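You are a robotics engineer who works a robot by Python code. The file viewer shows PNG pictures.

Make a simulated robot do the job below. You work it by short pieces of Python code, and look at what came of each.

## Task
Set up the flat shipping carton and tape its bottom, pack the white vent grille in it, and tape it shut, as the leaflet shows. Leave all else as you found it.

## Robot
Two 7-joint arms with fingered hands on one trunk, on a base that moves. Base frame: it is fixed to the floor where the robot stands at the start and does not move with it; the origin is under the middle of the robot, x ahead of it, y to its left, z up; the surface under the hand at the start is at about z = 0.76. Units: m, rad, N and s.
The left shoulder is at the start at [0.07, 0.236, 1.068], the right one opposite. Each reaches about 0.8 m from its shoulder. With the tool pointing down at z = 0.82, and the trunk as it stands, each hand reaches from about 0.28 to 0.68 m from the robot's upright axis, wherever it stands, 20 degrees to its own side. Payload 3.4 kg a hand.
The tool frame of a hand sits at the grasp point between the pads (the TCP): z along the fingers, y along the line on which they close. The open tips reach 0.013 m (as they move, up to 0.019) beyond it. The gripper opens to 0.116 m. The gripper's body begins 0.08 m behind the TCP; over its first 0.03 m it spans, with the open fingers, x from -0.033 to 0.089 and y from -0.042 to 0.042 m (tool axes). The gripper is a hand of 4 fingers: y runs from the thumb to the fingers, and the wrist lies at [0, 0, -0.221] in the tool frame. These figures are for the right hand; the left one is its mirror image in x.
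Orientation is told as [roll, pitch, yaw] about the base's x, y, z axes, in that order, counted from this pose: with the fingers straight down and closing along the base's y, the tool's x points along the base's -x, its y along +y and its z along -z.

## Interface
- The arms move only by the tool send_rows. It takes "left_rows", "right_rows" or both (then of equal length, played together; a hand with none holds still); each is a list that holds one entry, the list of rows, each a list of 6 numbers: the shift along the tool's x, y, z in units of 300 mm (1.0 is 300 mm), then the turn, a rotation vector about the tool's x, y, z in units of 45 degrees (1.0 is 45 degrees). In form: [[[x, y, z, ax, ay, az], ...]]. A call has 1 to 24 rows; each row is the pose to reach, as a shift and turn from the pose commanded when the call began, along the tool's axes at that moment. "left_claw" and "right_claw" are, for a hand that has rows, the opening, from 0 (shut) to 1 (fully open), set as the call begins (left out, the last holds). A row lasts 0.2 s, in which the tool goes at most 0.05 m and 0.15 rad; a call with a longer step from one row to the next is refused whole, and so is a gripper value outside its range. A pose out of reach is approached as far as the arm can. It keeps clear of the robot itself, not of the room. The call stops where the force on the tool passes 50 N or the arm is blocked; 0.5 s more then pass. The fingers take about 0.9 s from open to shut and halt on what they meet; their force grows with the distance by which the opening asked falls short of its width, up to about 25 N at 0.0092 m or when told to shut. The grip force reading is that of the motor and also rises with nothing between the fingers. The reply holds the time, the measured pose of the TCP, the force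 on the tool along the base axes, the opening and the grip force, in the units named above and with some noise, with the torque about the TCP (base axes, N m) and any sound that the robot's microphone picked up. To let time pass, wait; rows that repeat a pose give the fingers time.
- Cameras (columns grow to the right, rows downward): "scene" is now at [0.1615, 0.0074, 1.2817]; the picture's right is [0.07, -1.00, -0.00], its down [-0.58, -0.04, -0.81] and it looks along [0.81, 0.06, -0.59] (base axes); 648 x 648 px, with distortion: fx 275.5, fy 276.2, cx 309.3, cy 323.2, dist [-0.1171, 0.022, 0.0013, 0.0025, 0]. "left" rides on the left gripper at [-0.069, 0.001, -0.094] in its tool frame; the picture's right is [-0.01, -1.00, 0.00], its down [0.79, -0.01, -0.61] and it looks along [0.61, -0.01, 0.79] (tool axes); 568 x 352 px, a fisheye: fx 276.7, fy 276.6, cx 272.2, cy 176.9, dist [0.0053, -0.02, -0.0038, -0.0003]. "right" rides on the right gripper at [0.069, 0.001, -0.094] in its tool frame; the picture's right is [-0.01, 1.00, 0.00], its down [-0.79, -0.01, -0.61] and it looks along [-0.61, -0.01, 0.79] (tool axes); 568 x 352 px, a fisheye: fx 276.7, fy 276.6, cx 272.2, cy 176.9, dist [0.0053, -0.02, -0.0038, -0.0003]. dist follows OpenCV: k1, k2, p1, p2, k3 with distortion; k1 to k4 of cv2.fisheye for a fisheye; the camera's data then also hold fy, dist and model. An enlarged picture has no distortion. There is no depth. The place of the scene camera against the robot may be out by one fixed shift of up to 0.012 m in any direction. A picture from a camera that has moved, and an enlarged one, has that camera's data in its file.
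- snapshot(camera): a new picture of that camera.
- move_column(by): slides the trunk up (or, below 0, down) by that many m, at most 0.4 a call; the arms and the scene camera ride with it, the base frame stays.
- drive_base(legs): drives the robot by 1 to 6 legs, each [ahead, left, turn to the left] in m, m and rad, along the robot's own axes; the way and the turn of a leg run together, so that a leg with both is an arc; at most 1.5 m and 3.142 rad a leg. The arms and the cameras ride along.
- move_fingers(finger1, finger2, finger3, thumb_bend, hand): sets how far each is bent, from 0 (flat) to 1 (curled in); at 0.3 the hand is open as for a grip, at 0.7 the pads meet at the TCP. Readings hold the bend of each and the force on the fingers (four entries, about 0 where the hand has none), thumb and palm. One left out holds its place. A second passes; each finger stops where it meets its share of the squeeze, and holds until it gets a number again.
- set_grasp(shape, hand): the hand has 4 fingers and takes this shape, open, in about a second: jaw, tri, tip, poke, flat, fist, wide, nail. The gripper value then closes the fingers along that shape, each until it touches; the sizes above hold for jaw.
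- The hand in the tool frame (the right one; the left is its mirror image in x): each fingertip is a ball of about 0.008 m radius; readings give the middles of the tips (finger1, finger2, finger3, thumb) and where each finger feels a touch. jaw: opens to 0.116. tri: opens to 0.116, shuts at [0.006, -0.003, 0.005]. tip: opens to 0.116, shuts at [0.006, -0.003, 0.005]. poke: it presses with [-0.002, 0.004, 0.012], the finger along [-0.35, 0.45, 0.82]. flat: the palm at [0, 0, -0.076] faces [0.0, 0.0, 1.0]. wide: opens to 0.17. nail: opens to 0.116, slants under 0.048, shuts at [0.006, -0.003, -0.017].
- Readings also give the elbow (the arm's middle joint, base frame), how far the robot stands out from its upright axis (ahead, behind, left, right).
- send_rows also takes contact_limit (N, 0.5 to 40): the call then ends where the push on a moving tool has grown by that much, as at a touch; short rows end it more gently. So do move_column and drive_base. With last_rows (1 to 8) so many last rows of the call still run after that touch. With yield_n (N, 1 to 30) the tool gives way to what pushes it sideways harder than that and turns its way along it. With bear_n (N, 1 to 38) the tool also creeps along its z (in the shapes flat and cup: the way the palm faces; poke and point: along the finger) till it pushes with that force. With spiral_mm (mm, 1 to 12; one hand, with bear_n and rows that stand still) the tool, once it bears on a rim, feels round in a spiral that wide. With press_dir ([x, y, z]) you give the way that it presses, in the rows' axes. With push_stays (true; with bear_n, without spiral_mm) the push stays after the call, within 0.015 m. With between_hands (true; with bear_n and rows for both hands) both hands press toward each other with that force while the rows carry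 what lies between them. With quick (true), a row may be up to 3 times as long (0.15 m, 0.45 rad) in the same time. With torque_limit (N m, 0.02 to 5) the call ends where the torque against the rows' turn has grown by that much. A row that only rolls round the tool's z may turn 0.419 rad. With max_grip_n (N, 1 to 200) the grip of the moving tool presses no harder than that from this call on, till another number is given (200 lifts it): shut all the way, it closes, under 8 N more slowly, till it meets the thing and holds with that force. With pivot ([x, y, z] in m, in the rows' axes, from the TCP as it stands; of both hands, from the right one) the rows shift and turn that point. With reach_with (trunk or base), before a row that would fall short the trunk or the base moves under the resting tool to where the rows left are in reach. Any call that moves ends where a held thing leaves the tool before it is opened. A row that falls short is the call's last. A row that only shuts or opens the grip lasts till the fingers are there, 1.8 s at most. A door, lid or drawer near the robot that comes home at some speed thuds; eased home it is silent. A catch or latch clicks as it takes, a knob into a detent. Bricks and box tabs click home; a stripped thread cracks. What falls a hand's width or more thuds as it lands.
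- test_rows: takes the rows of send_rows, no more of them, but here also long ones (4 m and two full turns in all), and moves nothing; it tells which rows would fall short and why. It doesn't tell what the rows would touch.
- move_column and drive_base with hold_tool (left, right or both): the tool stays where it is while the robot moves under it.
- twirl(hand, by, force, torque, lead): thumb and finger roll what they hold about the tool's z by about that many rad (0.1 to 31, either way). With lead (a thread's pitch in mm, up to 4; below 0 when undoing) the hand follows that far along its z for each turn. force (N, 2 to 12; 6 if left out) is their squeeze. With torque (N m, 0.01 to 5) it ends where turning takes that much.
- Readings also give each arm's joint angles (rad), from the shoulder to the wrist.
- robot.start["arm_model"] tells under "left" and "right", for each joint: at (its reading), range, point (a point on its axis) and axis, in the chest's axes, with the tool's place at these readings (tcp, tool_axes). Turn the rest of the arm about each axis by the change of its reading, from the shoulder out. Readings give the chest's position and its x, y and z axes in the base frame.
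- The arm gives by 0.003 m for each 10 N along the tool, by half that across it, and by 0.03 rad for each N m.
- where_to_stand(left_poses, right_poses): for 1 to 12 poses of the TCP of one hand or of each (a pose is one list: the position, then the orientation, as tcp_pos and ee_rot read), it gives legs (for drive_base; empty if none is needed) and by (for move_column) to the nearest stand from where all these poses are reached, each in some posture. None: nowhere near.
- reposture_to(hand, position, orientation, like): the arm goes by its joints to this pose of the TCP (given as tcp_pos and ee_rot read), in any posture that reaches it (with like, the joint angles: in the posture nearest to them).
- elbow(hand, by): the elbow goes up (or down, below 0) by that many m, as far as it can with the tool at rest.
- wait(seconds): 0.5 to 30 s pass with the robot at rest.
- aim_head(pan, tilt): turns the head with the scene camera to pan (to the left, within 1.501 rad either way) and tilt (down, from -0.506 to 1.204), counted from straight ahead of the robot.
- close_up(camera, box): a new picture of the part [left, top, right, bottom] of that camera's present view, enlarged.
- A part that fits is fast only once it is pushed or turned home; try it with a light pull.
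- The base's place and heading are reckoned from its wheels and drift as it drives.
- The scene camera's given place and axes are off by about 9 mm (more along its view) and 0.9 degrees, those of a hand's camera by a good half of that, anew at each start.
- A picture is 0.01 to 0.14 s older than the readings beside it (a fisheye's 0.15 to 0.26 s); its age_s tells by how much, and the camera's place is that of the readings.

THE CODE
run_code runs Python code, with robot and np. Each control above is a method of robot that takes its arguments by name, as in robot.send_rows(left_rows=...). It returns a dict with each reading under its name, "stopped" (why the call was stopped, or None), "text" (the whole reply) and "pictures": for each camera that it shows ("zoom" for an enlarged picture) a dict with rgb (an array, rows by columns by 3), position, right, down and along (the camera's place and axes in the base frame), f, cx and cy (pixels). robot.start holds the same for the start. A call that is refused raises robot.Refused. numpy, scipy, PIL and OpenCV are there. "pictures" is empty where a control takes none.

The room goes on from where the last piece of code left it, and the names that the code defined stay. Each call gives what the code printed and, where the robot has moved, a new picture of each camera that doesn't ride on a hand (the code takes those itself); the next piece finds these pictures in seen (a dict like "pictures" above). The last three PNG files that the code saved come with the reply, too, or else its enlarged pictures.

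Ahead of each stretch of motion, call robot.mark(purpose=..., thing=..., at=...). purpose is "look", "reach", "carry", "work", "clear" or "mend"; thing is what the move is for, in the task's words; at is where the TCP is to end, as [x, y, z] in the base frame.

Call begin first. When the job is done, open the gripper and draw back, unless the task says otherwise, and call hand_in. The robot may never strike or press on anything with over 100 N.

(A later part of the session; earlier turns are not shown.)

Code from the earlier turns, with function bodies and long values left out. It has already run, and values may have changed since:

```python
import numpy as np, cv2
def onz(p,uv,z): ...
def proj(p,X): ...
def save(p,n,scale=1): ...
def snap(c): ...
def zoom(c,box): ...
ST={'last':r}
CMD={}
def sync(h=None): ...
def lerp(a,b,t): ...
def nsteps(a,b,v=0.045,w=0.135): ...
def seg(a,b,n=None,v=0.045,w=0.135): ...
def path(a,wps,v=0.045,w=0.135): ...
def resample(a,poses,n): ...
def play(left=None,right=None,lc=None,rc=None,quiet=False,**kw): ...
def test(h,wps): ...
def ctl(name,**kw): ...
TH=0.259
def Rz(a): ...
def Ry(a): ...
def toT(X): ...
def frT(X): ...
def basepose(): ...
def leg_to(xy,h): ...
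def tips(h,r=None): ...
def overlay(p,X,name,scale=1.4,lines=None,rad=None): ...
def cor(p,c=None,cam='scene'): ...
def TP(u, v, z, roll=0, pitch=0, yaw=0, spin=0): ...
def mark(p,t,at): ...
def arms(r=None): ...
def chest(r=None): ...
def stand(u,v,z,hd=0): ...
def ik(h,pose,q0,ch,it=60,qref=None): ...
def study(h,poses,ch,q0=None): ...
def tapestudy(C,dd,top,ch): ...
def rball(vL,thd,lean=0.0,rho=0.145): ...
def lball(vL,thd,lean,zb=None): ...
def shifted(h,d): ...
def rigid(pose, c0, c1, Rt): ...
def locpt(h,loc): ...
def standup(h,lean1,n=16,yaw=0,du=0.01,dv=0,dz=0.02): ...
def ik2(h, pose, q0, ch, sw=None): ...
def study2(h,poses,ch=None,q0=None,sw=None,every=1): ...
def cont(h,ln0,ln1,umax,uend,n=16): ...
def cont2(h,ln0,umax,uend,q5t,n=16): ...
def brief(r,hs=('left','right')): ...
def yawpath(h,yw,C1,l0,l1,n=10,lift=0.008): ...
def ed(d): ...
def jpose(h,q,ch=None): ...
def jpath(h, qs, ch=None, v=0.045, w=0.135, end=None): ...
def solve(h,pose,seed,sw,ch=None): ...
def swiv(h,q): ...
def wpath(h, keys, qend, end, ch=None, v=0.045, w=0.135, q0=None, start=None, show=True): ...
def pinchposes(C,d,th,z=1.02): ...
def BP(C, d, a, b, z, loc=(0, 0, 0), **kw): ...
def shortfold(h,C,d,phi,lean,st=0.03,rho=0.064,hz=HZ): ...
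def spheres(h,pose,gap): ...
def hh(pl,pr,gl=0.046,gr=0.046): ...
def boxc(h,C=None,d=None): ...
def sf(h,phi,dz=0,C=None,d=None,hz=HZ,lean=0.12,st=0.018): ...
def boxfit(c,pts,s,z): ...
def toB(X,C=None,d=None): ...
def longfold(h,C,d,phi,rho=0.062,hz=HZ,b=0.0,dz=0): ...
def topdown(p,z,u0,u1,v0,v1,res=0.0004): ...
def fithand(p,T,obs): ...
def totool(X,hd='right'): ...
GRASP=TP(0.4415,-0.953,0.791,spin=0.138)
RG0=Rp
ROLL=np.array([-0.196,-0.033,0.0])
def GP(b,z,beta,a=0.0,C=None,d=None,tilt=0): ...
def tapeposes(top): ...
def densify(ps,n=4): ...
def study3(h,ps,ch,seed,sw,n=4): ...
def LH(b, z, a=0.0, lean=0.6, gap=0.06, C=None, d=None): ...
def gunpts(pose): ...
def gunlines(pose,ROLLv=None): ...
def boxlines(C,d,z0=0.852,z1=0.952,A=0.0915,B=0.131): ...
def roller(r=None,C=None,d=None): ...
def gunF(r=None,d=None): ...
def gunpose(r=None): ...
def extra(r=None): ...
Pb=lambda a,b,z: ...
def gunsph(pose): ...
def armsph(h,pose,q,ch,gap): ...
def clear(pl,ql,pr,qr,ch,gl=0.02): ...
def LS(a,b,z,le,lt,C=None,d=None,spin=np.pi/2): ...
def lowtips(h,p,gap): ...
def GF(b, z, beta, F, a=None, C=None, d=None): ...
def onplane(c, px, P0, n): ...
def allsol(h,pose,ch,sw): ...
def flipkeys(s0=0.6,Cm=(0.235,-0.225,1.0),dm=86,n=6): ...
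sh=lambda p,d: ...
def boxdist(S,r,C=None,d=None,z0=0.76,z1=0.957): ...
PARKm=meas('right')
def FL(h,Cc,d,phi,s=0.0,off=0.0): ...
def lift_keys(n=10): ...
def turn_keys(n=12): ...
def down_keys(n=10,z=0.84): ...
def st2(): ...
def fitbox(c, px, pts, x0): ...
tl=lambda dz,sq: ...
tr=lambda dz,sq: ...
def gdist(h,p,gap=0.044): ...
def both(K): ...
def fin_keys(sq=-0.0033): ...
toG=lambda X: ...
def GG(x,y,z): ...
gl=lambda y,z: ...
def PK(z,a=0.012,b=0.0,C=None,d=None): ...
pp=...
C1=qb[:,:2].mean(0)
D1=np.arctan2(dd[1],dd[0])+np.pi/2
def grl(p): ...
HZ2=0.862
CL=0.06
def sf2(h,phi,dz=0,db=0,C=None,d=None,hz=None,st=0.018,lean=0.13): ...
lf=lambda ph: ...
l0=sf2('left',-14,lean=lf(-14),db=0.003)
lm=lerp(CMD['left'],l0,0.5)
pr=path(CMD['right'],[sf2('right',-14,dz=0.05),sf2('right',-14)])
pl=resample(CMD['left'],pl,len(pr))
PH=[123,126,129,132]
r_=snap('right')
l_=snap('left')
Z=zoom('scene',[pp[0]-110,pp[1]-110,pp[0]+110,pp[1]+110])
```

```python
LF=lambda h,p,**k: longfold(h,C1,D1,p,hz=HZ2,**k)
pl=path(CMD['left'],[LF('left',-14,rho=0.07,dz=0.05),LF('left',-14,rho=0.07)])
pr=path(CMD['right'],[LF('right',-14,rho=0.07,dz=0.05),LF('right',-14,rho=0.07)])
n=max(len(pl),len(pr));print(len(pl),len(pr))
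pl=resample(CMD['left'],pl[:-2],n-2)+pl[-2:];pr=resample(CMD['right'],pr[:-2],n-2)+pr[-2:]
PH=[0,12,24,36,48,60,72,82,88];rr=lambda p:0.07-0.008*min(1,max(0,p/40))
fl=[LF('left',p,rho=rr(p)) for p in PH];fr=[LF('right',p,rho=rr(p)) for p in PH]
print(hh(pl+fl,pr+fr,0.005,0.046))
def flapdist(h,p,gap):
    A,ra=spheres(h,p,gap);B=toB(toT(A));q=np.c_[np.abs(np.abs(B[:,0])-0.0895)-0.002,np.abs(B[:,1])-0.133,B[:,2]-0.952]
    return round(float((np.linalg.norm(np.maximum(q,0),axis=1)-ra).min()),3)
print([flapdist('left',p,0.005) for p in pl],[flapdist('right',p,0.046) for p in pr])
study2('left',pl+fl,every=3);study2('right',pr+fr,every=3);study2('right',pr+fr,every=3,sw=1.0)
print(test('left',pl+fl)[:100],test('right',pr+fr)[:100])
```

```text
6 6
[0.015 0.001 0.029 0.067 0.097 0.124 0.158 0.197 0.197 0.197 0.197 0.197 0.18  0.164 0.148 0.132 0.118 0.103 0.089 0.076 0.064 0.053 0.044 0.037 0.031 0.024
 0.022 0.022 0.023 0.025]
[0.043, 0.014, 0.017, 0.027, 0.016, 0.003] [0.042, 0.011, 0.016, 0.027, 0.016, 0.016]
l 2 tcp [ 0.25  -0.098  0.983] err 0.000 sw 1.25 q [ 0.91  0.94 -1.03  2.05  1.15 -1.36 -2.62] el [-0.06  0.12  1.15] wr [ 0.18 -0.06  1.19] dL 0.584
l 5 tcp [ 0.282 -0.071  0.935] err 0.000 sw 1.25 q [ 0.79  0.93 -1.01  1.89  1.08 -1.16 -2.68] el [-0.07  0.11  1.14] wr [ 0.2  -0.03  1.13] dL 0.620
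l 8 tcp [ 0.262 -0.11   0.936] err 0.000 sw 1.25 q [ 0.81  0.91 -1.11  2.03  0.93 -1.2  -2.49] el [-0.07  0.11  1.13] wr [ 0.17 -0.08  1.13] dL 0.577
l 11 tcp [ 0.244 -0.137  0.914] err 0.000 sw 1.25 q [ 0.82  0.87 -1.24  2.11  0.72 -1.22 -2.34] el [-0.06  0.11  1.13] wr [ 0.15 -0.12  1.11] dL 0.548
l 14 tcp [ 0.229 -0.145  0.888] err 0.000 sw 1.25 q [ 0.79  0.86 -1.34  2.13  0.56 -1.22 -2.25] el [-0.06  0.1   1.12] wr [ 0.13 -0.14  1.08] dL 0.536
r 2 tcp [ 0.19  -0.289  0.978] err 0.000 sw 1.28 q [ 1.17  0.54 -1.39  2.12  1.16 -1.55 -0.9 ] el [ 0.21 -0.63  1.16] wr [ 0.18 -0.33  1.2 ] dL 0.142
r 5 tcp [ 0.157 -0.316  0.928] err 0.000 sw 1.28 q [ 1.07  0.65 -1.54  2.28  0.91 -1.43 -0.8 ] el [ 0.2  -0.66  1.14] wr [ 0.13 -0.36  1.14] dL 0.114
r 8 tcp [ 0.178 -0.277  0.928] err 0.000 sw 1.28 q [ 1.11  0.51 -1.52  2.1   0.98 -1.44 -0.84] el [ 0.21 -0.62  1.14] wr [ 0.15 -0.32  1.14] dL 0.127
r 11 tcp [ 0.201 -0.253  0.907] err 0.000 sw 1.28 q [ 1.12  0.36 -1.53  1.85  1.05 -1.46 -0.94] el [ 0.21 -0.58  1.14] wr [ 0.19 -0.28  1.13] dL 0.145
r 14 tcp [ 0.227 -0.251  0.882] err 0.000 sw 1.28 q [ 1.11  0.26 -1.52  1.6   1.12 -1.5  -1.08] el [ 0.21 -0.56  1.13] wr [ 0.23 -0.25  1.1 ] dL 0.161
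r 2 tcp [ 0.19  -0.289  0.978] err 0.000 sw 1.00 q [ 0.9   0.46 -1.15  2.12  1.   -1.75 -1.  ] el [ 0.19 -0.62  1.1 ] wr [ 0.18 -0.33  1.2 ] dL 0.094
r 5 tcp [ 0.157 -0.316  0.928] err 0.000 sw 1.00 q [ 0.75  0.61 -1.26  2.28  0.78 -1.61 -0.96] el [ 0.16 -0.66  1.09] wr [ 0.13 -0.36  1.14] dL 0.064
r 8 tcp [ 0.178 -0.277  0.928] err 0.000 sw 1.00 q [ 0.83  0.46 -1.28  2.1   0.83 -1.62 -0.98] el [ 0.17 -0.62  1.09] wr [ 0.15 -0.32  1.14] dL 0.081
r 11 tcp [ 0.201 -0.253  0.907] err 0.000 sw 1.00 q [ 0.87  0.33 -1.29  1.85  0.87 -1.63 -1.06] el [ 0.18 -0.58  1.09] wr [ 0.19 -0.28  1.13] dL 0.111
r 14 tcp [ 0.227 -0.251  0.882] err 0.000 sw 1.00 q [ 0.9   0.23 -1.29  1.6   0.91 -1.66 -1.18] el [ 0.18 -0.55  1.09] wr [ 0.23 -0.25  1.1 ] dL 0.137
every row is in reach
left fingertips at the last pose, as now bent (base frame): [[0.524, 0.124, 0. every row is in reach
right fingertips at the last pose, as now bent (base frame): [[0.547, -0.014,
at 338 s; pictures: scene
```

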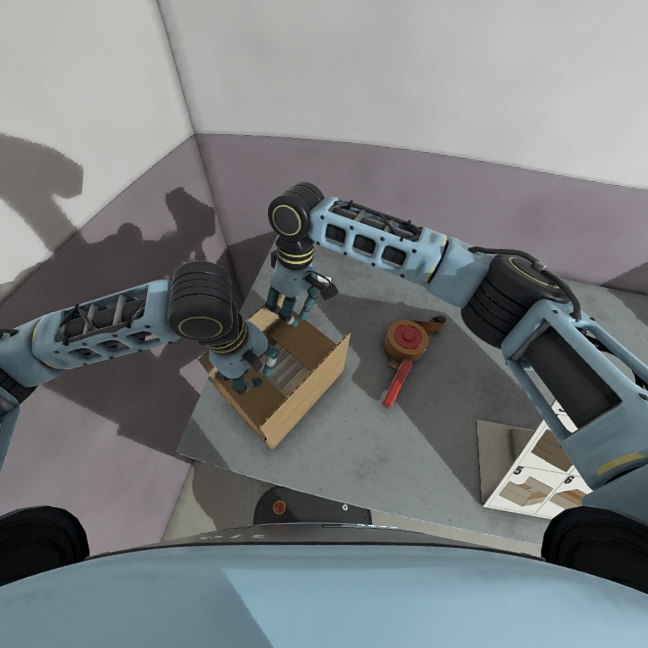

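```python
e,t=ed(D1)
al=LF('left',-14,rho=0.07,dz=0.05);ar=LF('right',-14,rho=0.07,dz=0.05,b=-0.012)
wl=[(shifted('left',e*0.075+t*0.005+[0,0,0.012])[0],lerp(CMD['left'],al,0.45)[1]),al,LF('left',-14,rho=0.07)]
wr=[(shifted('right',-e*0.075-t*0.005+[0,0,0.012])[0],lerp(CMD['right'],ar,0.45)[1]),ar,LF('right',-14,rho=0.07,b=-0.012)]
pl=[];pr=[];a=CMD['left'];b=CMD['right']
for A,B in zip(wl,wr):
    n=max(nsteps(a,A,0.045,0.135),nsteps(b,B,0.045,0.135));pl+=seg(a,A,n);pr+=seg(b,B,n);a,b=A,B
fr=[LF('right',p,rho=rr(p),b=-0.012*(1-p/88)) for p in PH]
print(hh(pl+fl,pr+fr,0.005,0.03),[flapdist('left',p,0.005) for p in pl],[flapdist('right',p,0.046) for p in pr])
mark('reach','the long flaps',wr[-1][0])
r=play(left=pl,right=pr,lc=0.04,rc=0.4,quiet=True);st2();arms()
mark('work','fold the long flaps',fr[-1][0])
r=play(left=fl[:4],right=fr[:4],quiet=True);st2()
if max(np.linalg.norm(r['left_contact_force']),np.linalg.norm(r['right_contact_force']))<11:
    r=play(left=fl[4:],right=fr[4:],quiet=True);st2()
Z=zoom('scene',[pp[0]-110,pp[1]-110,pp[0]+110,pp[1]+110]);save(Z,'a.png',1.4)
r_=snap('right');save(r_,'b.png',1.5);l_=snap('left');save(l_,'c.png',1.5)
```

```text
[0.037 0.04  0.058 0.088 0.102 0.124 0.144 0.158 0.176 0.199 0.199 0.199 0.199 0.199 0.182 0.166 0.151 0.135 0.12  0.105 0.092 0.079 0.067 0.056 0.047 0.04
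 0.032 0.025 0.023 0.022 0.024 0.025] [0.047, 0.024, 0.02, 0.019, 0.027, 0.016, 0.003] [0.046, 0.023, 0.018, 0.019, 0.027, 0.016, 0.016]
t 340.9 None
  left F [ 0.8  0.2 -0.3] ff [0.0, 0.1, 0.0, 0.0, 0.0, 0.0] q [0.876, 0.977, -1.124, 1.911, 1.103, -1.107, -2.641]
  right F [-0.4 -0.1 -0.1] ff [0.1, 0.0, 0.1, 0.0, 0.0, 0.0] q [1.073, 0.682, -1.529, 2.276, 0.929, -1.428, -0.834]
  left tcp [ 0.2814 -0.0684  0.9326] wrist [ 0.1948 -0.0261  1.1315] elbow [-0.075   0.1226  1.1512] leaflet d 0.622 q [0.876, 0.977, -1.124, 1.911, 1.103, -1.107, -2.641]
  right tcp [ 0.1699 -0.3226  0.9275] wrist [ 0.1444 -0.3705  1.1417] elbow [ 0.195  -0.6706  1.142 ] leaflet d 0.112 q [1.073, 0.682, -1.529, 2.276, 0.929, -1.428, -0.834]
t 342.3 None
  left F [1.7 7.7 1.2] ff [0.0, 6.8, 0.0, 0.0, 0.0, 0.0] q [0.848, 0.925, -1.187, 2.079, 0.866, -1.189, -2.416]
  right F [-3.  -6.2  1.7] ff [0.1, 3.5, 2.9, 0.0, 0.1, 0.0] q [1.103, 0.473, -1.51, 2.026, 0.997, -1.456, -0.88]
t 343.9 None
  left F [ 2.  -0.5  5.3] ff [0.0, 4.9, 0.0, 0.1, 0.0, 0.1] q [0.756, 0.864, -1.304, 2.149, 0.536, -1.232, -2.25]
  right F [-1.6  0.   3.4] ff [0.0, 0.1, 4.0, 0.0, 0.0, 0.0] q [1.117, 0.262, -1.524, 1.607, 1.124, -1.501, -1.072]
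at 344 s; pictures: scene, a.png, b.png, c.png
```

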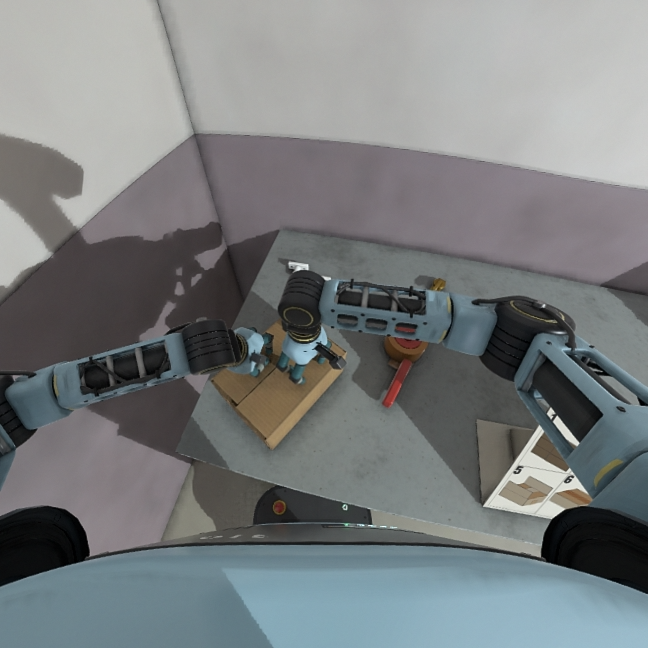

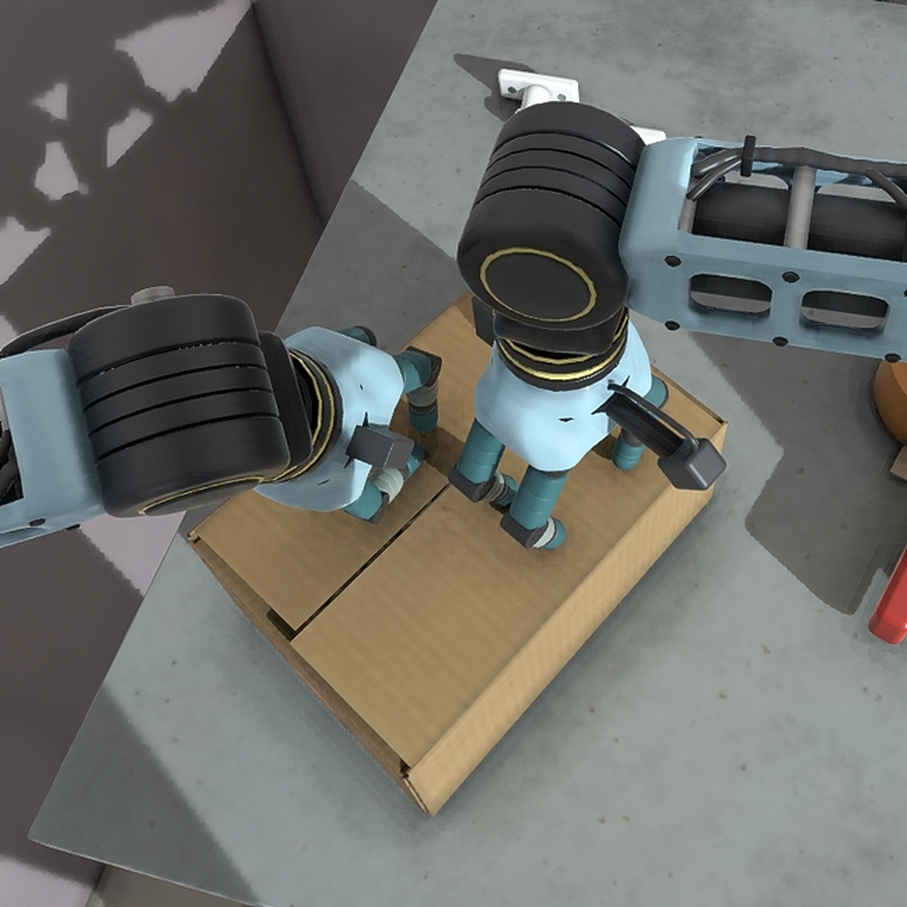

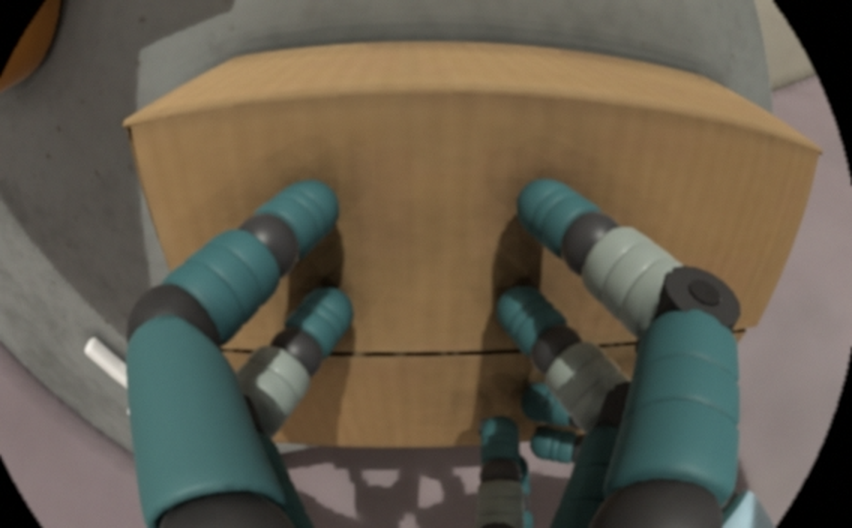

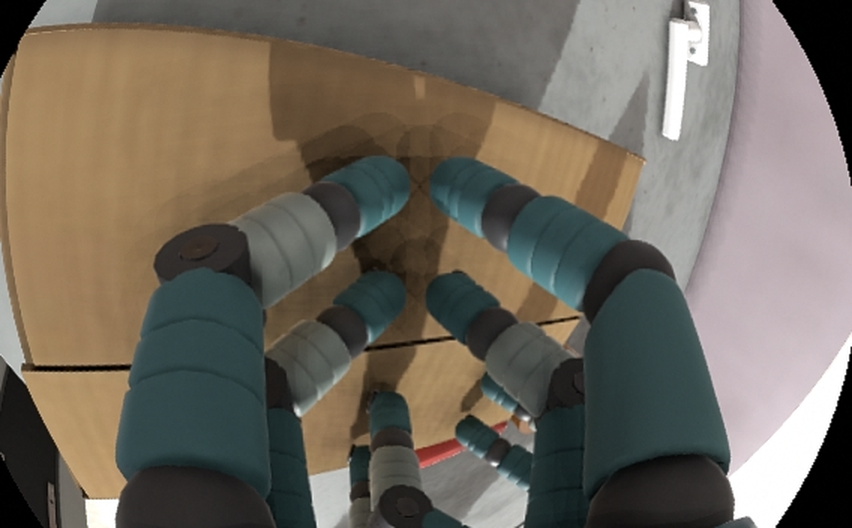

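```python
Zc=cor(Z);print(toB(boxfit(Zc,[[190,537],[407,777],[728,424]],1.4,0.862)))
STT=(-0.22,-0.3435,1.29,0.0);c2=stand(*STT);ch=chest();c1=(ch[0]+[0,0,0.04],ch[1])
b0=basepose()
def pre(p):
    # the pose now that becomes p after the drive
    Rm=Rz(b0[2])@Rz(TH+STT[3]).T;n=frT([STT[0],STT[1],0]);return np.array([b0[0],b0[1],0])+Rm@(p[0]-n),Rm@p[1]
Z2=zoom('scene',[365,300,465,420]);Zg=cor(Z2);save(Z2,'a.png',1.3)
overlay(Zg,[PARKm[0]],'b.png',1.3,lines=gunlines(PARKm))
LPRE=pre(LH(0.09,0.945,lean=0.55));RPRE=pre(sh(PARKm,[0,0,0.085]));print(toT(LPRE[0]),toT(RPRE[0]))
l0=shifted('left',[0,0,0.04]);r0=shifted('right',[0,0,0.04])
pl=path(l0,[sh(l0,[-0.015,0.012,0.03]),LPRE]);pr=path(r0,[sh(r0,[0.012,-0.015,0.035]),(frT([0.36,-0.34,0.945]),lerp(r0,RPRE,0.7)[1]),RPRE])
print(len(pl),len(pr))
study2('left',pl,c1,every=3);study2('right',pr,c1,every=3)
A0=-0.002
runS=[GP(-0.15,0.812,104,A0),GP(-0.12,0.865,100,A0),GP(-0.11,0.872,77,A0),GP(-0.05,0.872,75,A0),GP(0.02,0.872,73,A0)]
study2('right',[PARKm],c2,sw=1.1)
for sw in (1.1,1.45): study3('right',runS,c2,[1.0,0.4,-1.5,1.1,0.5,0.5,2.2],sw)
```

```text
[[ 0.1462 -0.0533  0.862 ]
 [ 0.0567 -0.2143  0.862 ]
 [ 0.2905 -0.3339  0.862 ]] [0.1842 0.2626] [-119.0602  -27.0818] [ 0.2183 -0.1936  0.862 ]
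[[ 0.0923  0.1291  0.862 ]
 [-0.0918  0.1358  0.862 ]
 [-0.0923 -0.1267  0.862 ]]
[ 0.1439 -0.096   0.9583] [ 0.3777 -0.3693  0.8742]
13 10
l 2 tcp [ 0.202 -0.127  0.958] err 0.000 sw 1.23 q [ 0.67  0.98 -1.16  2.28  0.61 -1.26 -2.07] el [-0.1   0.12  1.16] wr [ 0.1  -0.11  1.15] dL 0.552
l 5 tcp [ 0.185 -0.118  0.958] err 0.000 sw 1.23 q [ 0.53  1.05 -1.04  2.34  0.61 -1.22 -1.73] el [-0.13  0.12  1.16] wr [ 0.08 -0.1   1.15] dL 0.560
l 8 tcp [ 0.167 -0.108  0.958] err 0.000 sw 1.23 q [ 0.33  1.12 -0.87  2.4   0.59 -1.17 -1.39] el [-0.16  0.12  1.17] wr [ 0.06 -0.09  1.15] dL 0.569
l 11 tcp [ 0.15  -0.099  0.958] err 0.000 sw 1.23 q [ 0.06  1.16 -0.65  2.46  0.56 -1.11 -1.05] el [-0.19  0.12  1.17] wr [ 0.04 -0.07  1.15] dL 0.578
l 12 tcp [ 0.144 -0.096  0.958] err 0.000 sw 1.23 q [-0.04  1.17 -0.56  2.47  0.55 -1.1  -0.94] el [-0.2   0.12  1.17] wr [ 0.03 -0.07  1.15] dL 0.581
r 2 tcp [ 0.279 -0.291  0.953] err 0.000 sw 1.28 q [ 1.14  0.39 -1.42  1.6   1.17 -1.55 -0.96] el [ 0.21 -0.59  1.19] wr [ 0.28 -0.29  1.17] dL 0.182
r 5 tcp [ 0.34  -0.328  0.947] err 0.000 sw 1.28 q [ 1.13  0.45 -1.36  1.46  1.17 -1.53 -0.77] el [ 0.21 -0.61  1.19] wr [ 0.34 -0.33  1.17] dL 0.175
r 8 tcp [ 0.372 -0.36   0.898] err 0.000 sw 1.28 q [ 1.05  0.46 -1.34  1.3   1.12 -1.42 -0.56] el [ 0.2  -0.61  1.17] wr [ 0.37 -0.36  1.12] dL 0.157
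r 9 tcp [ 0.378 -0.369  0.874] err 0.000 sw 1.28 q [ 1.02  0.45 -1.34  1.23  1.1  -1.37 -0.5 ] el [ 0.2  -0.61  1.16] wr [ 0.37 -0.37  1.1 ] dL 0.149
r 0 tcp [ 0.309 -0.483  0.789] err 0.000 sw 1.10 q [ 0.85  0.26 -1.2   0.89  0.93 -1.24 -0.67] el [ 0.06 -0.62  1.12] wr [ 0.31 -0.48  1.01] dL 0.122
r 3 tcp [ 0.423 -0.3    0.994] err 0.000 sw 1.10 q [ 0.89  0.16 -1.19  0.63 -0.13  0.74  2.78] el [ 0.07 -0.6   1.13] wr [ 0.32 -0.5   0.99] dL 0.129
r 7 tcp [ 0.385 -0.28   1.052] err 0.000 sw 1.10 q [ 0.84  0.39 -1.18  1.2  -0.2   0.4   2.84] el [ 0.05 -0.66  1.12] wr [ 0.28 -0.48  1.05] dL 0.119
r 11 tcp [ 0.306 -0.24   1.07 ] err 0.000 sw 1.10 q [ 0.78  0.49 -1.27  1.6   0.26  0.12  1.97] el [ 0.03 -0.68  1.12] wr [ 0.21 -0.44  1.07] dL 0.142
r 15 tcp [ 0.246 -0.21   1.07 ] err 0.000 sw 1.10 q [ 0.77  0.5  -1.39  1.77  1.91  0.16  0.26] el [ 0.03 -0.69  1.11] wr [ 0.15 -0.41  1.07] dL 0.160
r 19 tcp [ 0.178 -0.175  1.069] err 0.000 sw 1.10 q [ 0.81  0.45 -1.58  1.91  2.2   0.41 -0.1 ] el [ 0.03 -0.67  1.11] wr [ 0.08 -0.37  1.07] dL 0.171
r 3 tcp [ 0.423 -0.3    0.994] err 0.000 sw 1.45 q [ 1.    0.19 -1.54  0.63  0.32  0.75  2.63] el [ 0.08 -0.6   1.14] wr [ 0.32 -0.5   0.99] dL 0.129
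r 7 tcp [ 0.385 -0.28   1.052] err 0.000 sw 1.45 q [ 1.06  0.43 -1.56  1.2   0.51  0.43  2.38] el [ 0.07 -0.67  1.16] wr [ 0.28 -0.48  1.05] dL 0.127
r 11 tcp [ 0.306 -0.24   1.07 ] err 0.000 sw 1.45 q [ 1.08  0.52 -1.65  1.6   1.33  0.3   1.15] el [ 0.07 -0.69  1.17] wr [ 0.21 -0.44  1.07] dL 0.148
r 15 tcp [ 0.246 -0.21   1.07 ] err 0.000 sw 1.45 q [ 1.1   0.5  -1.75  1.77  1.87  0.41  0.54] el [ 0.07 -0.69  1.17] wr [ 0.15 -0.41  1.07] dL 0.163
r 19 tcp [ 0.178 -0.175  1.069] err 0.000 sw 1.45 q [ 1.13  0.4  -1.9   1.91  2.15  0.63  0.21] el [ 0.08 -0.66  1.17] wr [ 0.08 -0.37  1.07] dL 0.175
at 344 s; pictures: a.png, b.png
```

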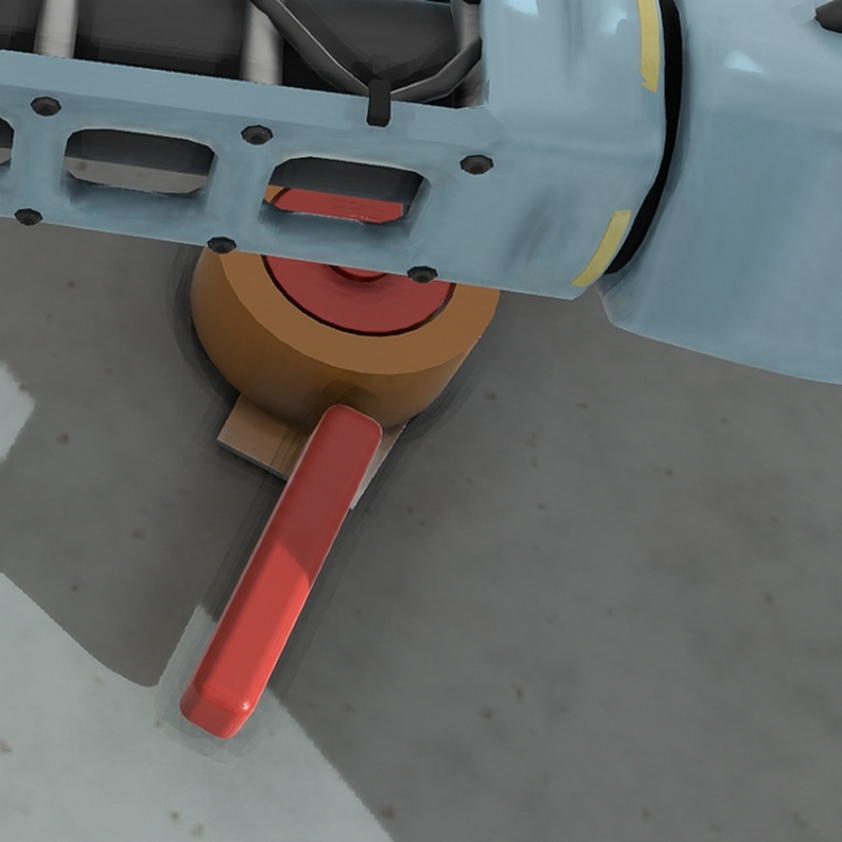

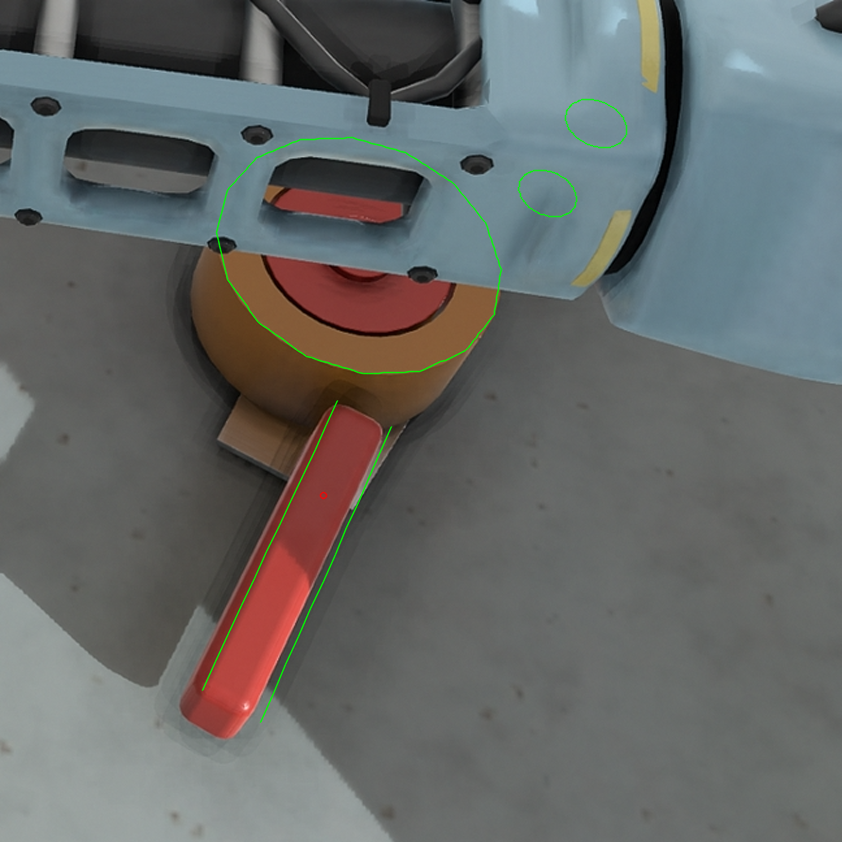

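```python
STT=(-0.225,-0.3435,1.29,0.0)
LPRE=pre(LH(0.09,0.945,lean=0.55));RPRE=pre(sh(PARKm,[0,0,0.085]))
mark('reach','the tape gun, and the flaps to hold them shut',PARKm[0])
r=ctl('move_column',by=0.04);print(r['stopped']);sync()
l0=CMD['left'];r0=CMD['right']
pl=path(l0,[sh(l0,[-0.015,0.012,0.03]),LPRE]);pr=path(r0,[sh(r0,[0.012,-0.015,0.035]),(frT([0.36,-0.34,0.945]),lerp(r0,RPRE,0.7)[1]),RPRE])
pr=pr[:1]+resample(pr[0],pr[1:],len(pl)-1)
print(hh(pl,pr,0.03,0.05).min(),[boxdist(*spheres('right',p,0.055),z1=0.918) for p in pr])
r=play(left=pl,right=pr,lc=0.51,rc=0.45,quiet=True);print(r['stopped']);arms()
if not r['stopped']:
    r=ctl('drive_base',legs=[leg_to(frT([STT[0],STT[1],0]),TH+STT[3])]);print(r['stopped']);sync();arms();print(toT(chest()[0]),basepose()[2]-TH)
s=snap('scene');sc=cor(s);pp=proj(sc,frT([[*C1,0.87]]))[0]
Z=zoom('scene',[pp[0]-100,pp[1]-100,pp[0]+100,pp[1]+100]);save(Z,'a.png',1.4);Zc=cor(Z)
r_=snap('right');save(r_,'b.png',1.6);l_=snap('left');save(l_,'c.png',1.6)
```

```text
None
0.044 [0.024, 0.023, 0.021, 0.02, 0.018, 0.017, 0.015, 0.014, 0.02, 0.019, 0.026, 0.031, 0.04]
None
  left tcp [ 0.1496 -0.0955  0.9588] wrist [ 0.0364 -0.07    1.1469] elbow [-0.1754  0.1416  1.2103] leaflet d 0.582 q [0.374, 1.306, -0.983, 2.478, 0.557, -1.009, -0.775]
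  right tcp [ 0.3816 -0.3663  0.8738] wrist [ 0.3769 -0.368   1.0947] elbow [ 0.2018 -0.6121  1.1615] leaflet d 0.147 q [1.025, 0.447, -1.34, 1.243, 1.096, -1.375, -0.49]
None
  left tcp [ 0.1509 -0.1598  0.9592] wrist [ 0.0482 -0.1069  1.1476] elbow [-0.1025  0.1534  1.2081] leaflet d 0.517 q [0.375, 1.306, -0.983, 2.477, 0.562, -1.007, -0.778]
  right tcp [ 0.3073 -0.4799  0.8747] wrist [ 0.3017 -0.4801  1.0956] elbow [ 0.0727 -0.6685  1.1637] leaflet d 0.137 q [1.025, 0.449, -1.34, 1.244, 1.096, -1.377, -0.49]
[-0.2197 -0.3409  1.2917] 0.0010000000000000009
at 351 s; pictures: scene, a.png, b.png, c.png
```

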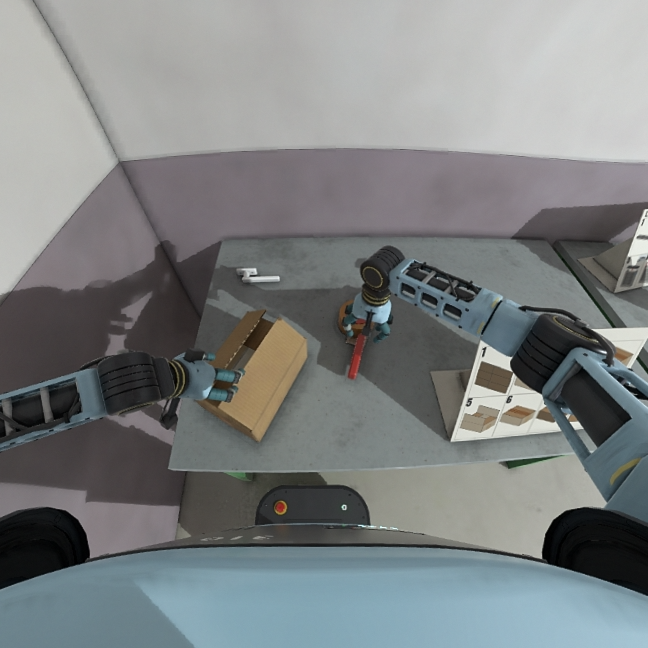

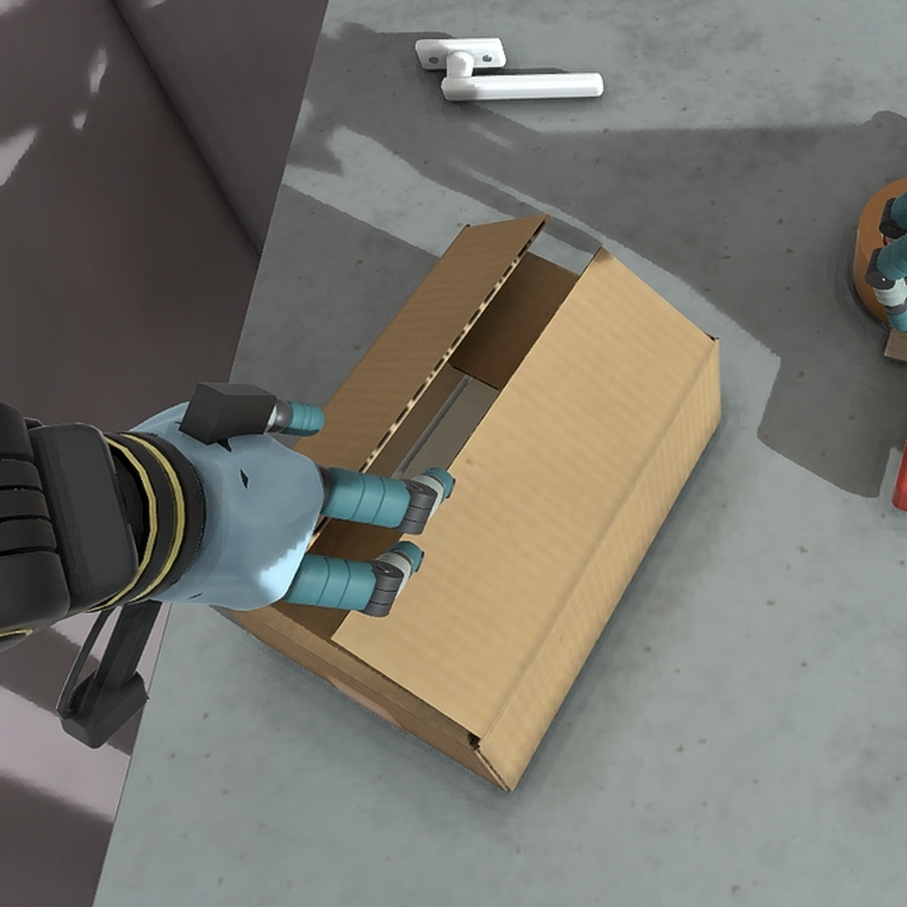

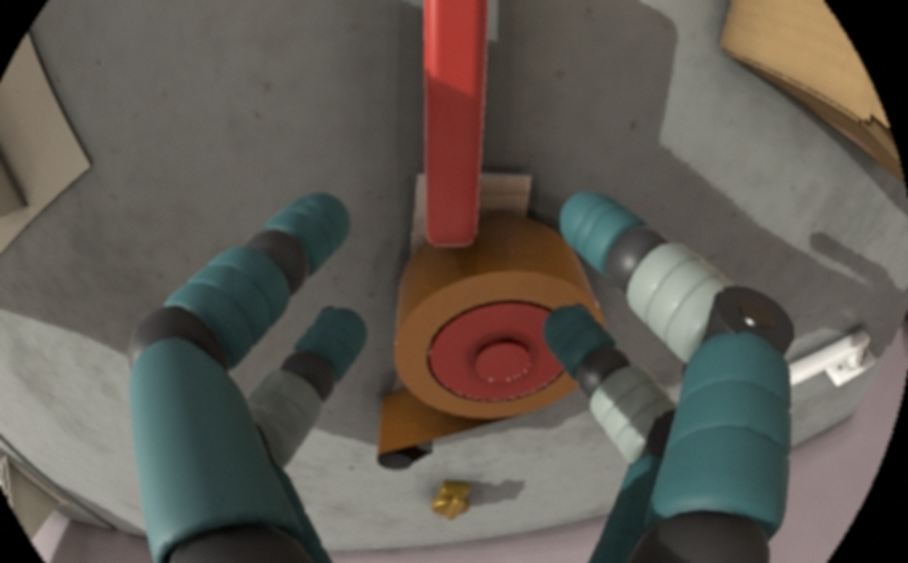

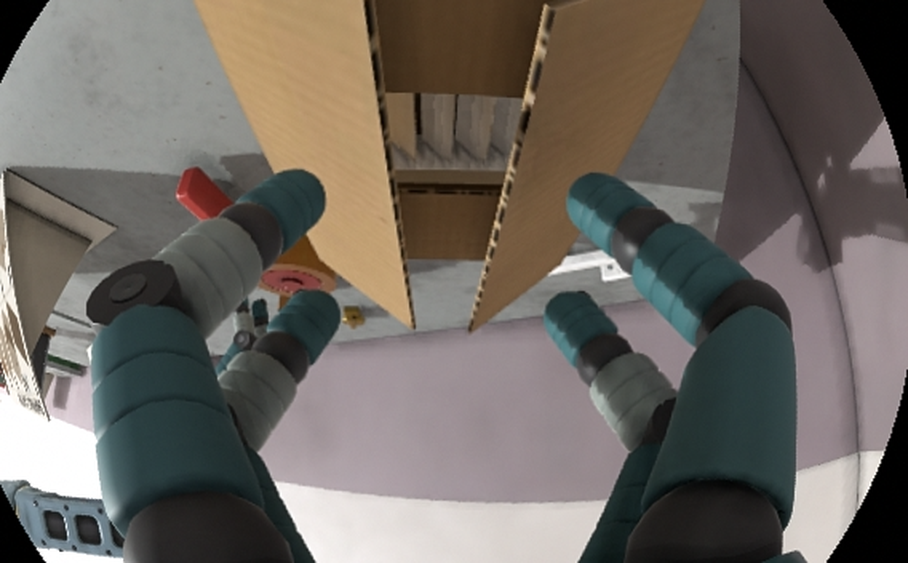

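```python
qh=boxfit(Zc,[[478,745],[718,338],[465,224]],1.4,0.862);print(toB(qh))
C1=((qh[0]+qh[2])/2)[:2];dd=qh[1]-qh[0];D1=np.arctan2(dd[1],dd[0])+np.pi/2;print(C1,np.degrees(D1))
Rg=cor(r_,cam='right');hp=toT(onz(Rg,np.array([[452,245],[455,5]])/1.6,0.804));Pm=toT(PARKm[0]);Rm=Rz(-TH)@PARKm[1];print((hp-Pm)@Rm)
hub=toT(onz(Rg,np.array([[503,358]])/1.6,0.822));print((hub-Pm)@Rm)
Rg0=cor(RG0,cam='right');print((toT(onz(Rg0,np.array([[452,413],[461,5]])/1.6,0.804))-toT(GRASP[0]))@(Rz(-TH)@GRASP[1]))
```

```text
[[ 0.0569 -0.2128  0.862 ]
 [ 0.2913 -0.3305  0.862 ]
 [ 0.3803 -0.1656  0.862 ]] [0.2624 0.1874] [-26.6681  61.6629] [ 0.2186 -0.1892  0.862 ]
[[-0.0903  0.1364  0.862 ]
 [-0.0889 -0.126   0.862 ]
 [ 0.0984 -0.1305  0.862 ]]
[ 0.2186 -0.1892] 63.33191983012945
[[-0.0324  0.0073 -0.0142]
 [ 0.0647  0.0069 -0.0158]]
[[-0.0846  0.0322 -0.0311]]
[[-0.0311  0.0026 -0.013 ]
 [ 0.0646  0.0023 -0.013 ]]
at 351 s; pictures: none, as the robot has not moved
```

```python
C1=np.array([0.219,-0.1905]);D1=np.radians(63.1)
GP2=(PARKm[0]+PARKm[1]@[-0.001,0.0043,0],TP(0,0,0,spin=-0.3)[1]);GP2=(np.array([*GP2[0][:2],0.7905]),GP2[1])
mark('work','hold the long flaps shut',LH(0.09,0.865,lean=0.55)[0])
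zs=[0.925,0.908,0.893,0.88,0.871,0.8655]
pl=[LH(0.09,z,lean=0.55) for z in zs];pr=seg(CMD['right'],GP2,5)+[GP2]
r=play(left=pl,right=pr,quiet=True);st2();print(np.round(toB(toT(tips('left'))),4))
mark('reach','the tape gun',GP2[0])
r=play(right=[GP2],rc=0.0,quiet=True);brief(r,['right']);print(np.array(r['right_fingertips']))
r_=snap('right');save(r_,'b.png',1.6);l_=snap('left');save(l_,'c.png',1.6)
Z=zoom('scene',[pp[0]-90,pp[1]-90,pp[0]+90,pp[1]+90]);Zc=cor(Z);overlay(Zc,[frT([*C1,0.862])],'a.png',1.4,lines=boxlines(C1,D1,0.76,0.862))
```

```text
t 353.1 None
  left F [ 1.6  1.4 24.6] ff [14.1, 0.0, 0.1, 0.0, 11.0, 0.0] q [0.274, 1.201, -1.063, 2.283, 0.382, -0.871, -0.78]
  right F [-0.2  0.7  0.5] ff [0.0, 0.0, 0.0, 0.0, 0.0, 0.0] q [0.937, 0.251, -1.354, 0.838, 1.075, -1.201, -0.66]
[[-0.0373  0.0891  0.8752]
 [-0.0393  0.0572  0.8951]
 [ 0.0356  0.0572  0.895 ]
 [ 0.0359  0.0888  0.8757]]
t 355.5 stopped: None
  right [ 0.7013 -0.1969  0.7902] [ 0.005  0.003 -0.039] F [-0.2, 0.8, 0.7] T [0.03, -0.01, 0.0] gap 0.0163 grip 24.7 ff [24.8, 22.4, 21.2, 0.1, 25.9, 0.0]
  | left_mean force: [1.5, 0.09, 24.42]
  | left_touch: [[-0.0235, 0.0429, 0.0131], -, -, [-0.0237, -0.042, 0.0133]]
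  | right_mean force: [-0.03, -0.04, 0.08]
  | right_touch: [[0.019, 0.0131, 0.005], [-0.0171, 0.012, 0.004], [-0.019, -0.0094, 0.004], [0.0176, -0.0092, 0.0038]]
[[ 0.0192  0.0162  0.0053]
 [-0.0188  0.017   0.0037]
 [-0.019  -0.0149  0.0038]
 [ 0.019  -0.0146  0.0042]]
at 356 s; pictures: scene, b.png, c.png, a.png
```

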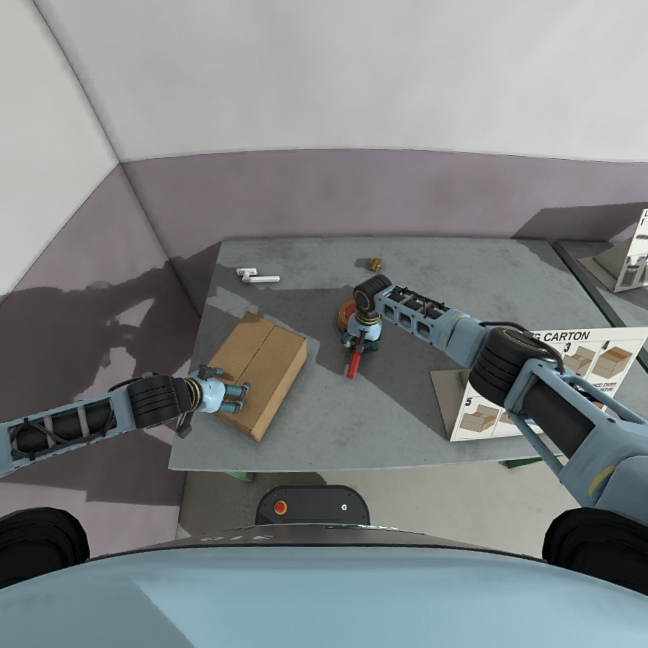

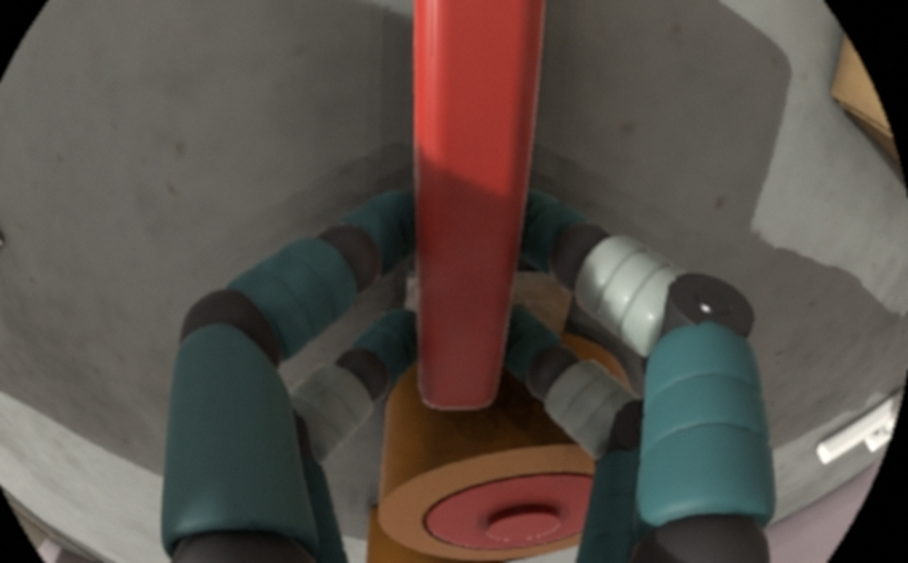

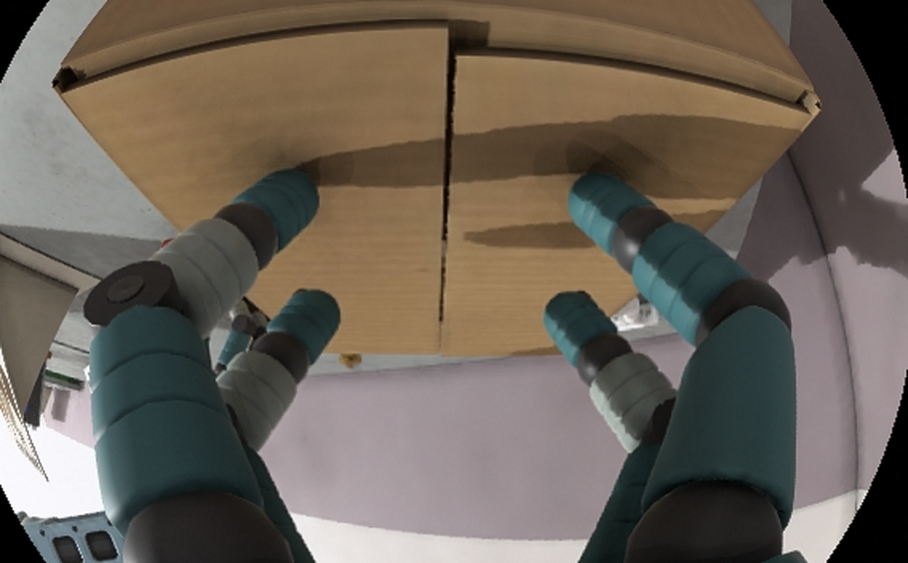

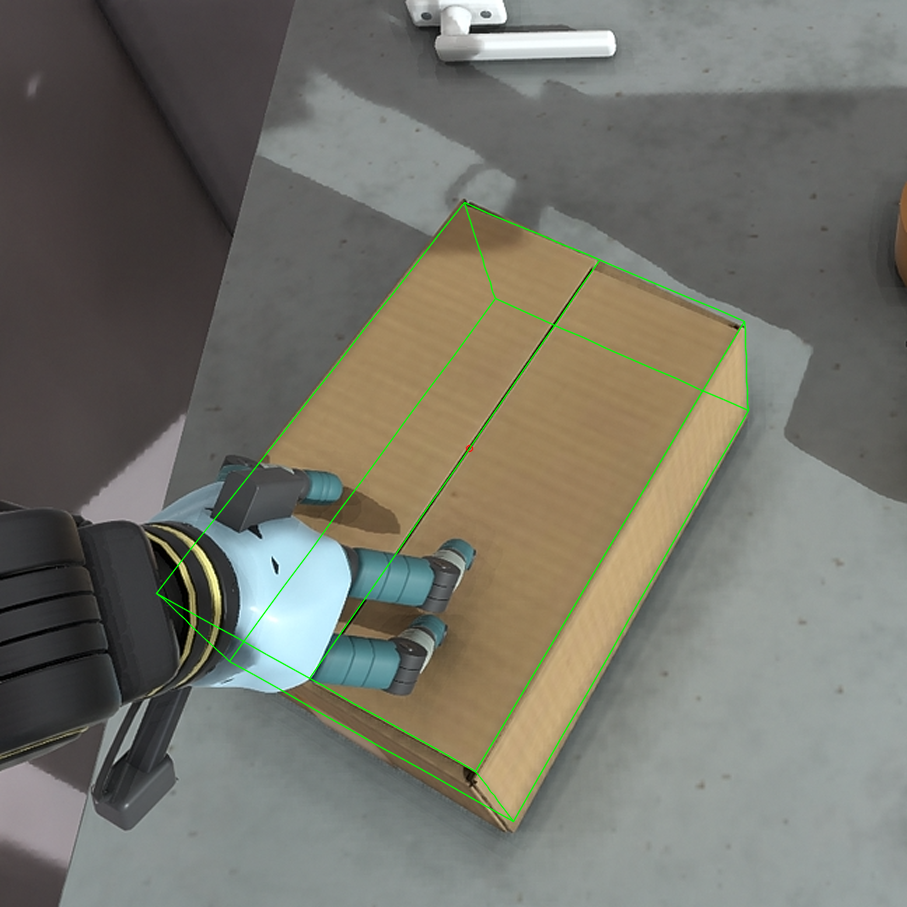

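```python
DZ=-0.0865;A0=-0.002;ch=chest()
HANG=GP(-0.165,0.825,103,A0)
qe=solve('right',HANG,[1.0,0.19,-1.54,0.63,0.32,0.75,2.63],1.5)
up=sh(CMD['right'],[0,0,0.04]);q1=solve('right',up,ST['last']['right_joint angles'],None)
pr=wpath('right',[([0.33,-0.47,0.96],0.2),([0.37,-0.43,1.06],0.55),([0.42,-0.35,1.05],0.85)],qe,HANG,q0=q1,start=up)
for p in pr:
    G_,rg_=gunsph(p);T_=toT(G_)
    print(np.round(toT(p[0]+p[1]@ROLL),2),boxdist(G_,rg_,z1=0.868),round((T_[:,2]-rg_).min(),3),end=' | ')
```

```text
right solve err 0.000 [ 1.05  0.15 -1.58  0.56  0.34  0.78  2.65] el [ 0.08 -0.59  1.15] wr [ 0.33 -0.5   1.01]
right solve err 0.000 [ 0.98  0.32 -1.34  1.    1.08 -1.3  -0.6 ] el [ 0.07 -0.64  1.15] wr [ 0.31 -0.48  1.05]
r [ 0.321 -0.475  0.895] dir [ 0.28  0.2  -0.94] q [ 0.93  0.65 -1.28  1.51  1.01 -1.09 -0.27] el [ 0.04 -0.72  1.16] wr [ 0.26 -0.52  1.1 ] dL 0.121
r [ 0.33 -0.47  0.96] dir [ 0.48  0.36 -0.8 ] q [ 0.9   0.83 -1.21  1.77  0.93 -0.88  0.05] el [ 0.01 -0.76  1.17] wr [ 0.22 -0.55  1.14] dL 0.136
r [ 0.35 -0.45  1.01] dir [ 0.64  0.52 -0.56] q [ 0.87  0.91 -1.22  1.84  0.8  -0.52  0.62] el [-0.01 -0.78  1.18] wr [ 0.21 -0.57  1.13] dL 0.132
r [ 0.37 -0.43  1.06] dir [ 0.69  0.66 -0.29] q [ 0.9   0.92 -1.27  1.78  0.67 -0.16  1.19] el [-0.   -0.78  1.18] wr [ 0.22 -0.58  1.12] dL 0.122
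r [ 0.395 -0.39   1.055] dir [ 0.64  0.76 -0.13] q [ 0.98  0.75 -1.4   1.51  0.56  0.15  1.68] el [ 0.03 -0.74  1.17] wr [ 0.25 -0.56  1.08] dL 0.101
r [ 0.42 -0.35  1.05] dir [ 0.55  0.84 -0.01] q [ 1.04  0.52 -1.5   1.15  0.45  0.47  2.16] el [ 0.06 -0.69  1.17] wr [ 0.3  -0.54  1.05] dL 0.102
r [ 0.427 -0.326  1.029] dir [0.49 0.87 0.01] q [ 1.05  0.36 -1.54  0.89  0.39  0.62  2.41] el [ 0.08 -0.65  1.16] wr [ 0.32 -0.52  1.03] dL 0.111
r [ 0.433 -0.301  1.009] dir [0.45 0.89 0.  ] q [ 1.05  0.15 -1.58  0.56  0.34  0.78  2.65] el [ 0.08 -0.59  1.15] wr [ 0.33 -0.5   1.01] dL 0.138
24 rows every row is in reach
right 
[ 0.49 -0.57  0.86] 0.112 0.818 | [ 0.49 -0.58  0.89] 0.105 0.84 | [ 0.48 -0.59  0.91] 0.097 0.861 | [ 0.47 -0.6   0.94] 0.091 0.882 | [ 0.47 -0.61  0.95] 0.09 0.904 | [ 0.46 -0.62  0.97] 0.097 0.929 | [ 0.45 -0.63  0.97] 0.1 0.94 | [ 0.44 -0.63  0.96] 0.108 0.938 | [ 0.44 -0.63  0.96] 0.121 0.933 | [ 0.43 -0.62  0.95] 0.138 0.926 | [ 0.43 -0.61  0.94] 0.156 0.919 | [ 0.43 -0.6   0.93] 0.174 0.912 | [ 0.43 -0.59  0.92] 0.19 0.905 | [ 0.43 -0.57  0.92] 0.197 0.9 | [ 0.43 -0.55  0.91] 0.198 0.892 | [ 0.43 -0.52  0.89] 0.185 0.877 | [ 0.43 -0.48  0.88] 0.172 0.864 | [ 0.42 -0.45  0.87] 0.16 0.853 | [ 0.42 -0.42  0.86] 0.137 0.846 | [ 0.42 -0.38  0.85] 0.115 0.841 | [ 0.41 -0.35  0.85] 0.096 0.839 | [ 0.4  -0.32  0.84] 0.071 0.83 | [ 0.38 -0.29  0.83] 0.045 0.82 | [ 0.37 -0.27  0.82] 0.019 0.813 |
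at 356 s; pictures: scene
```

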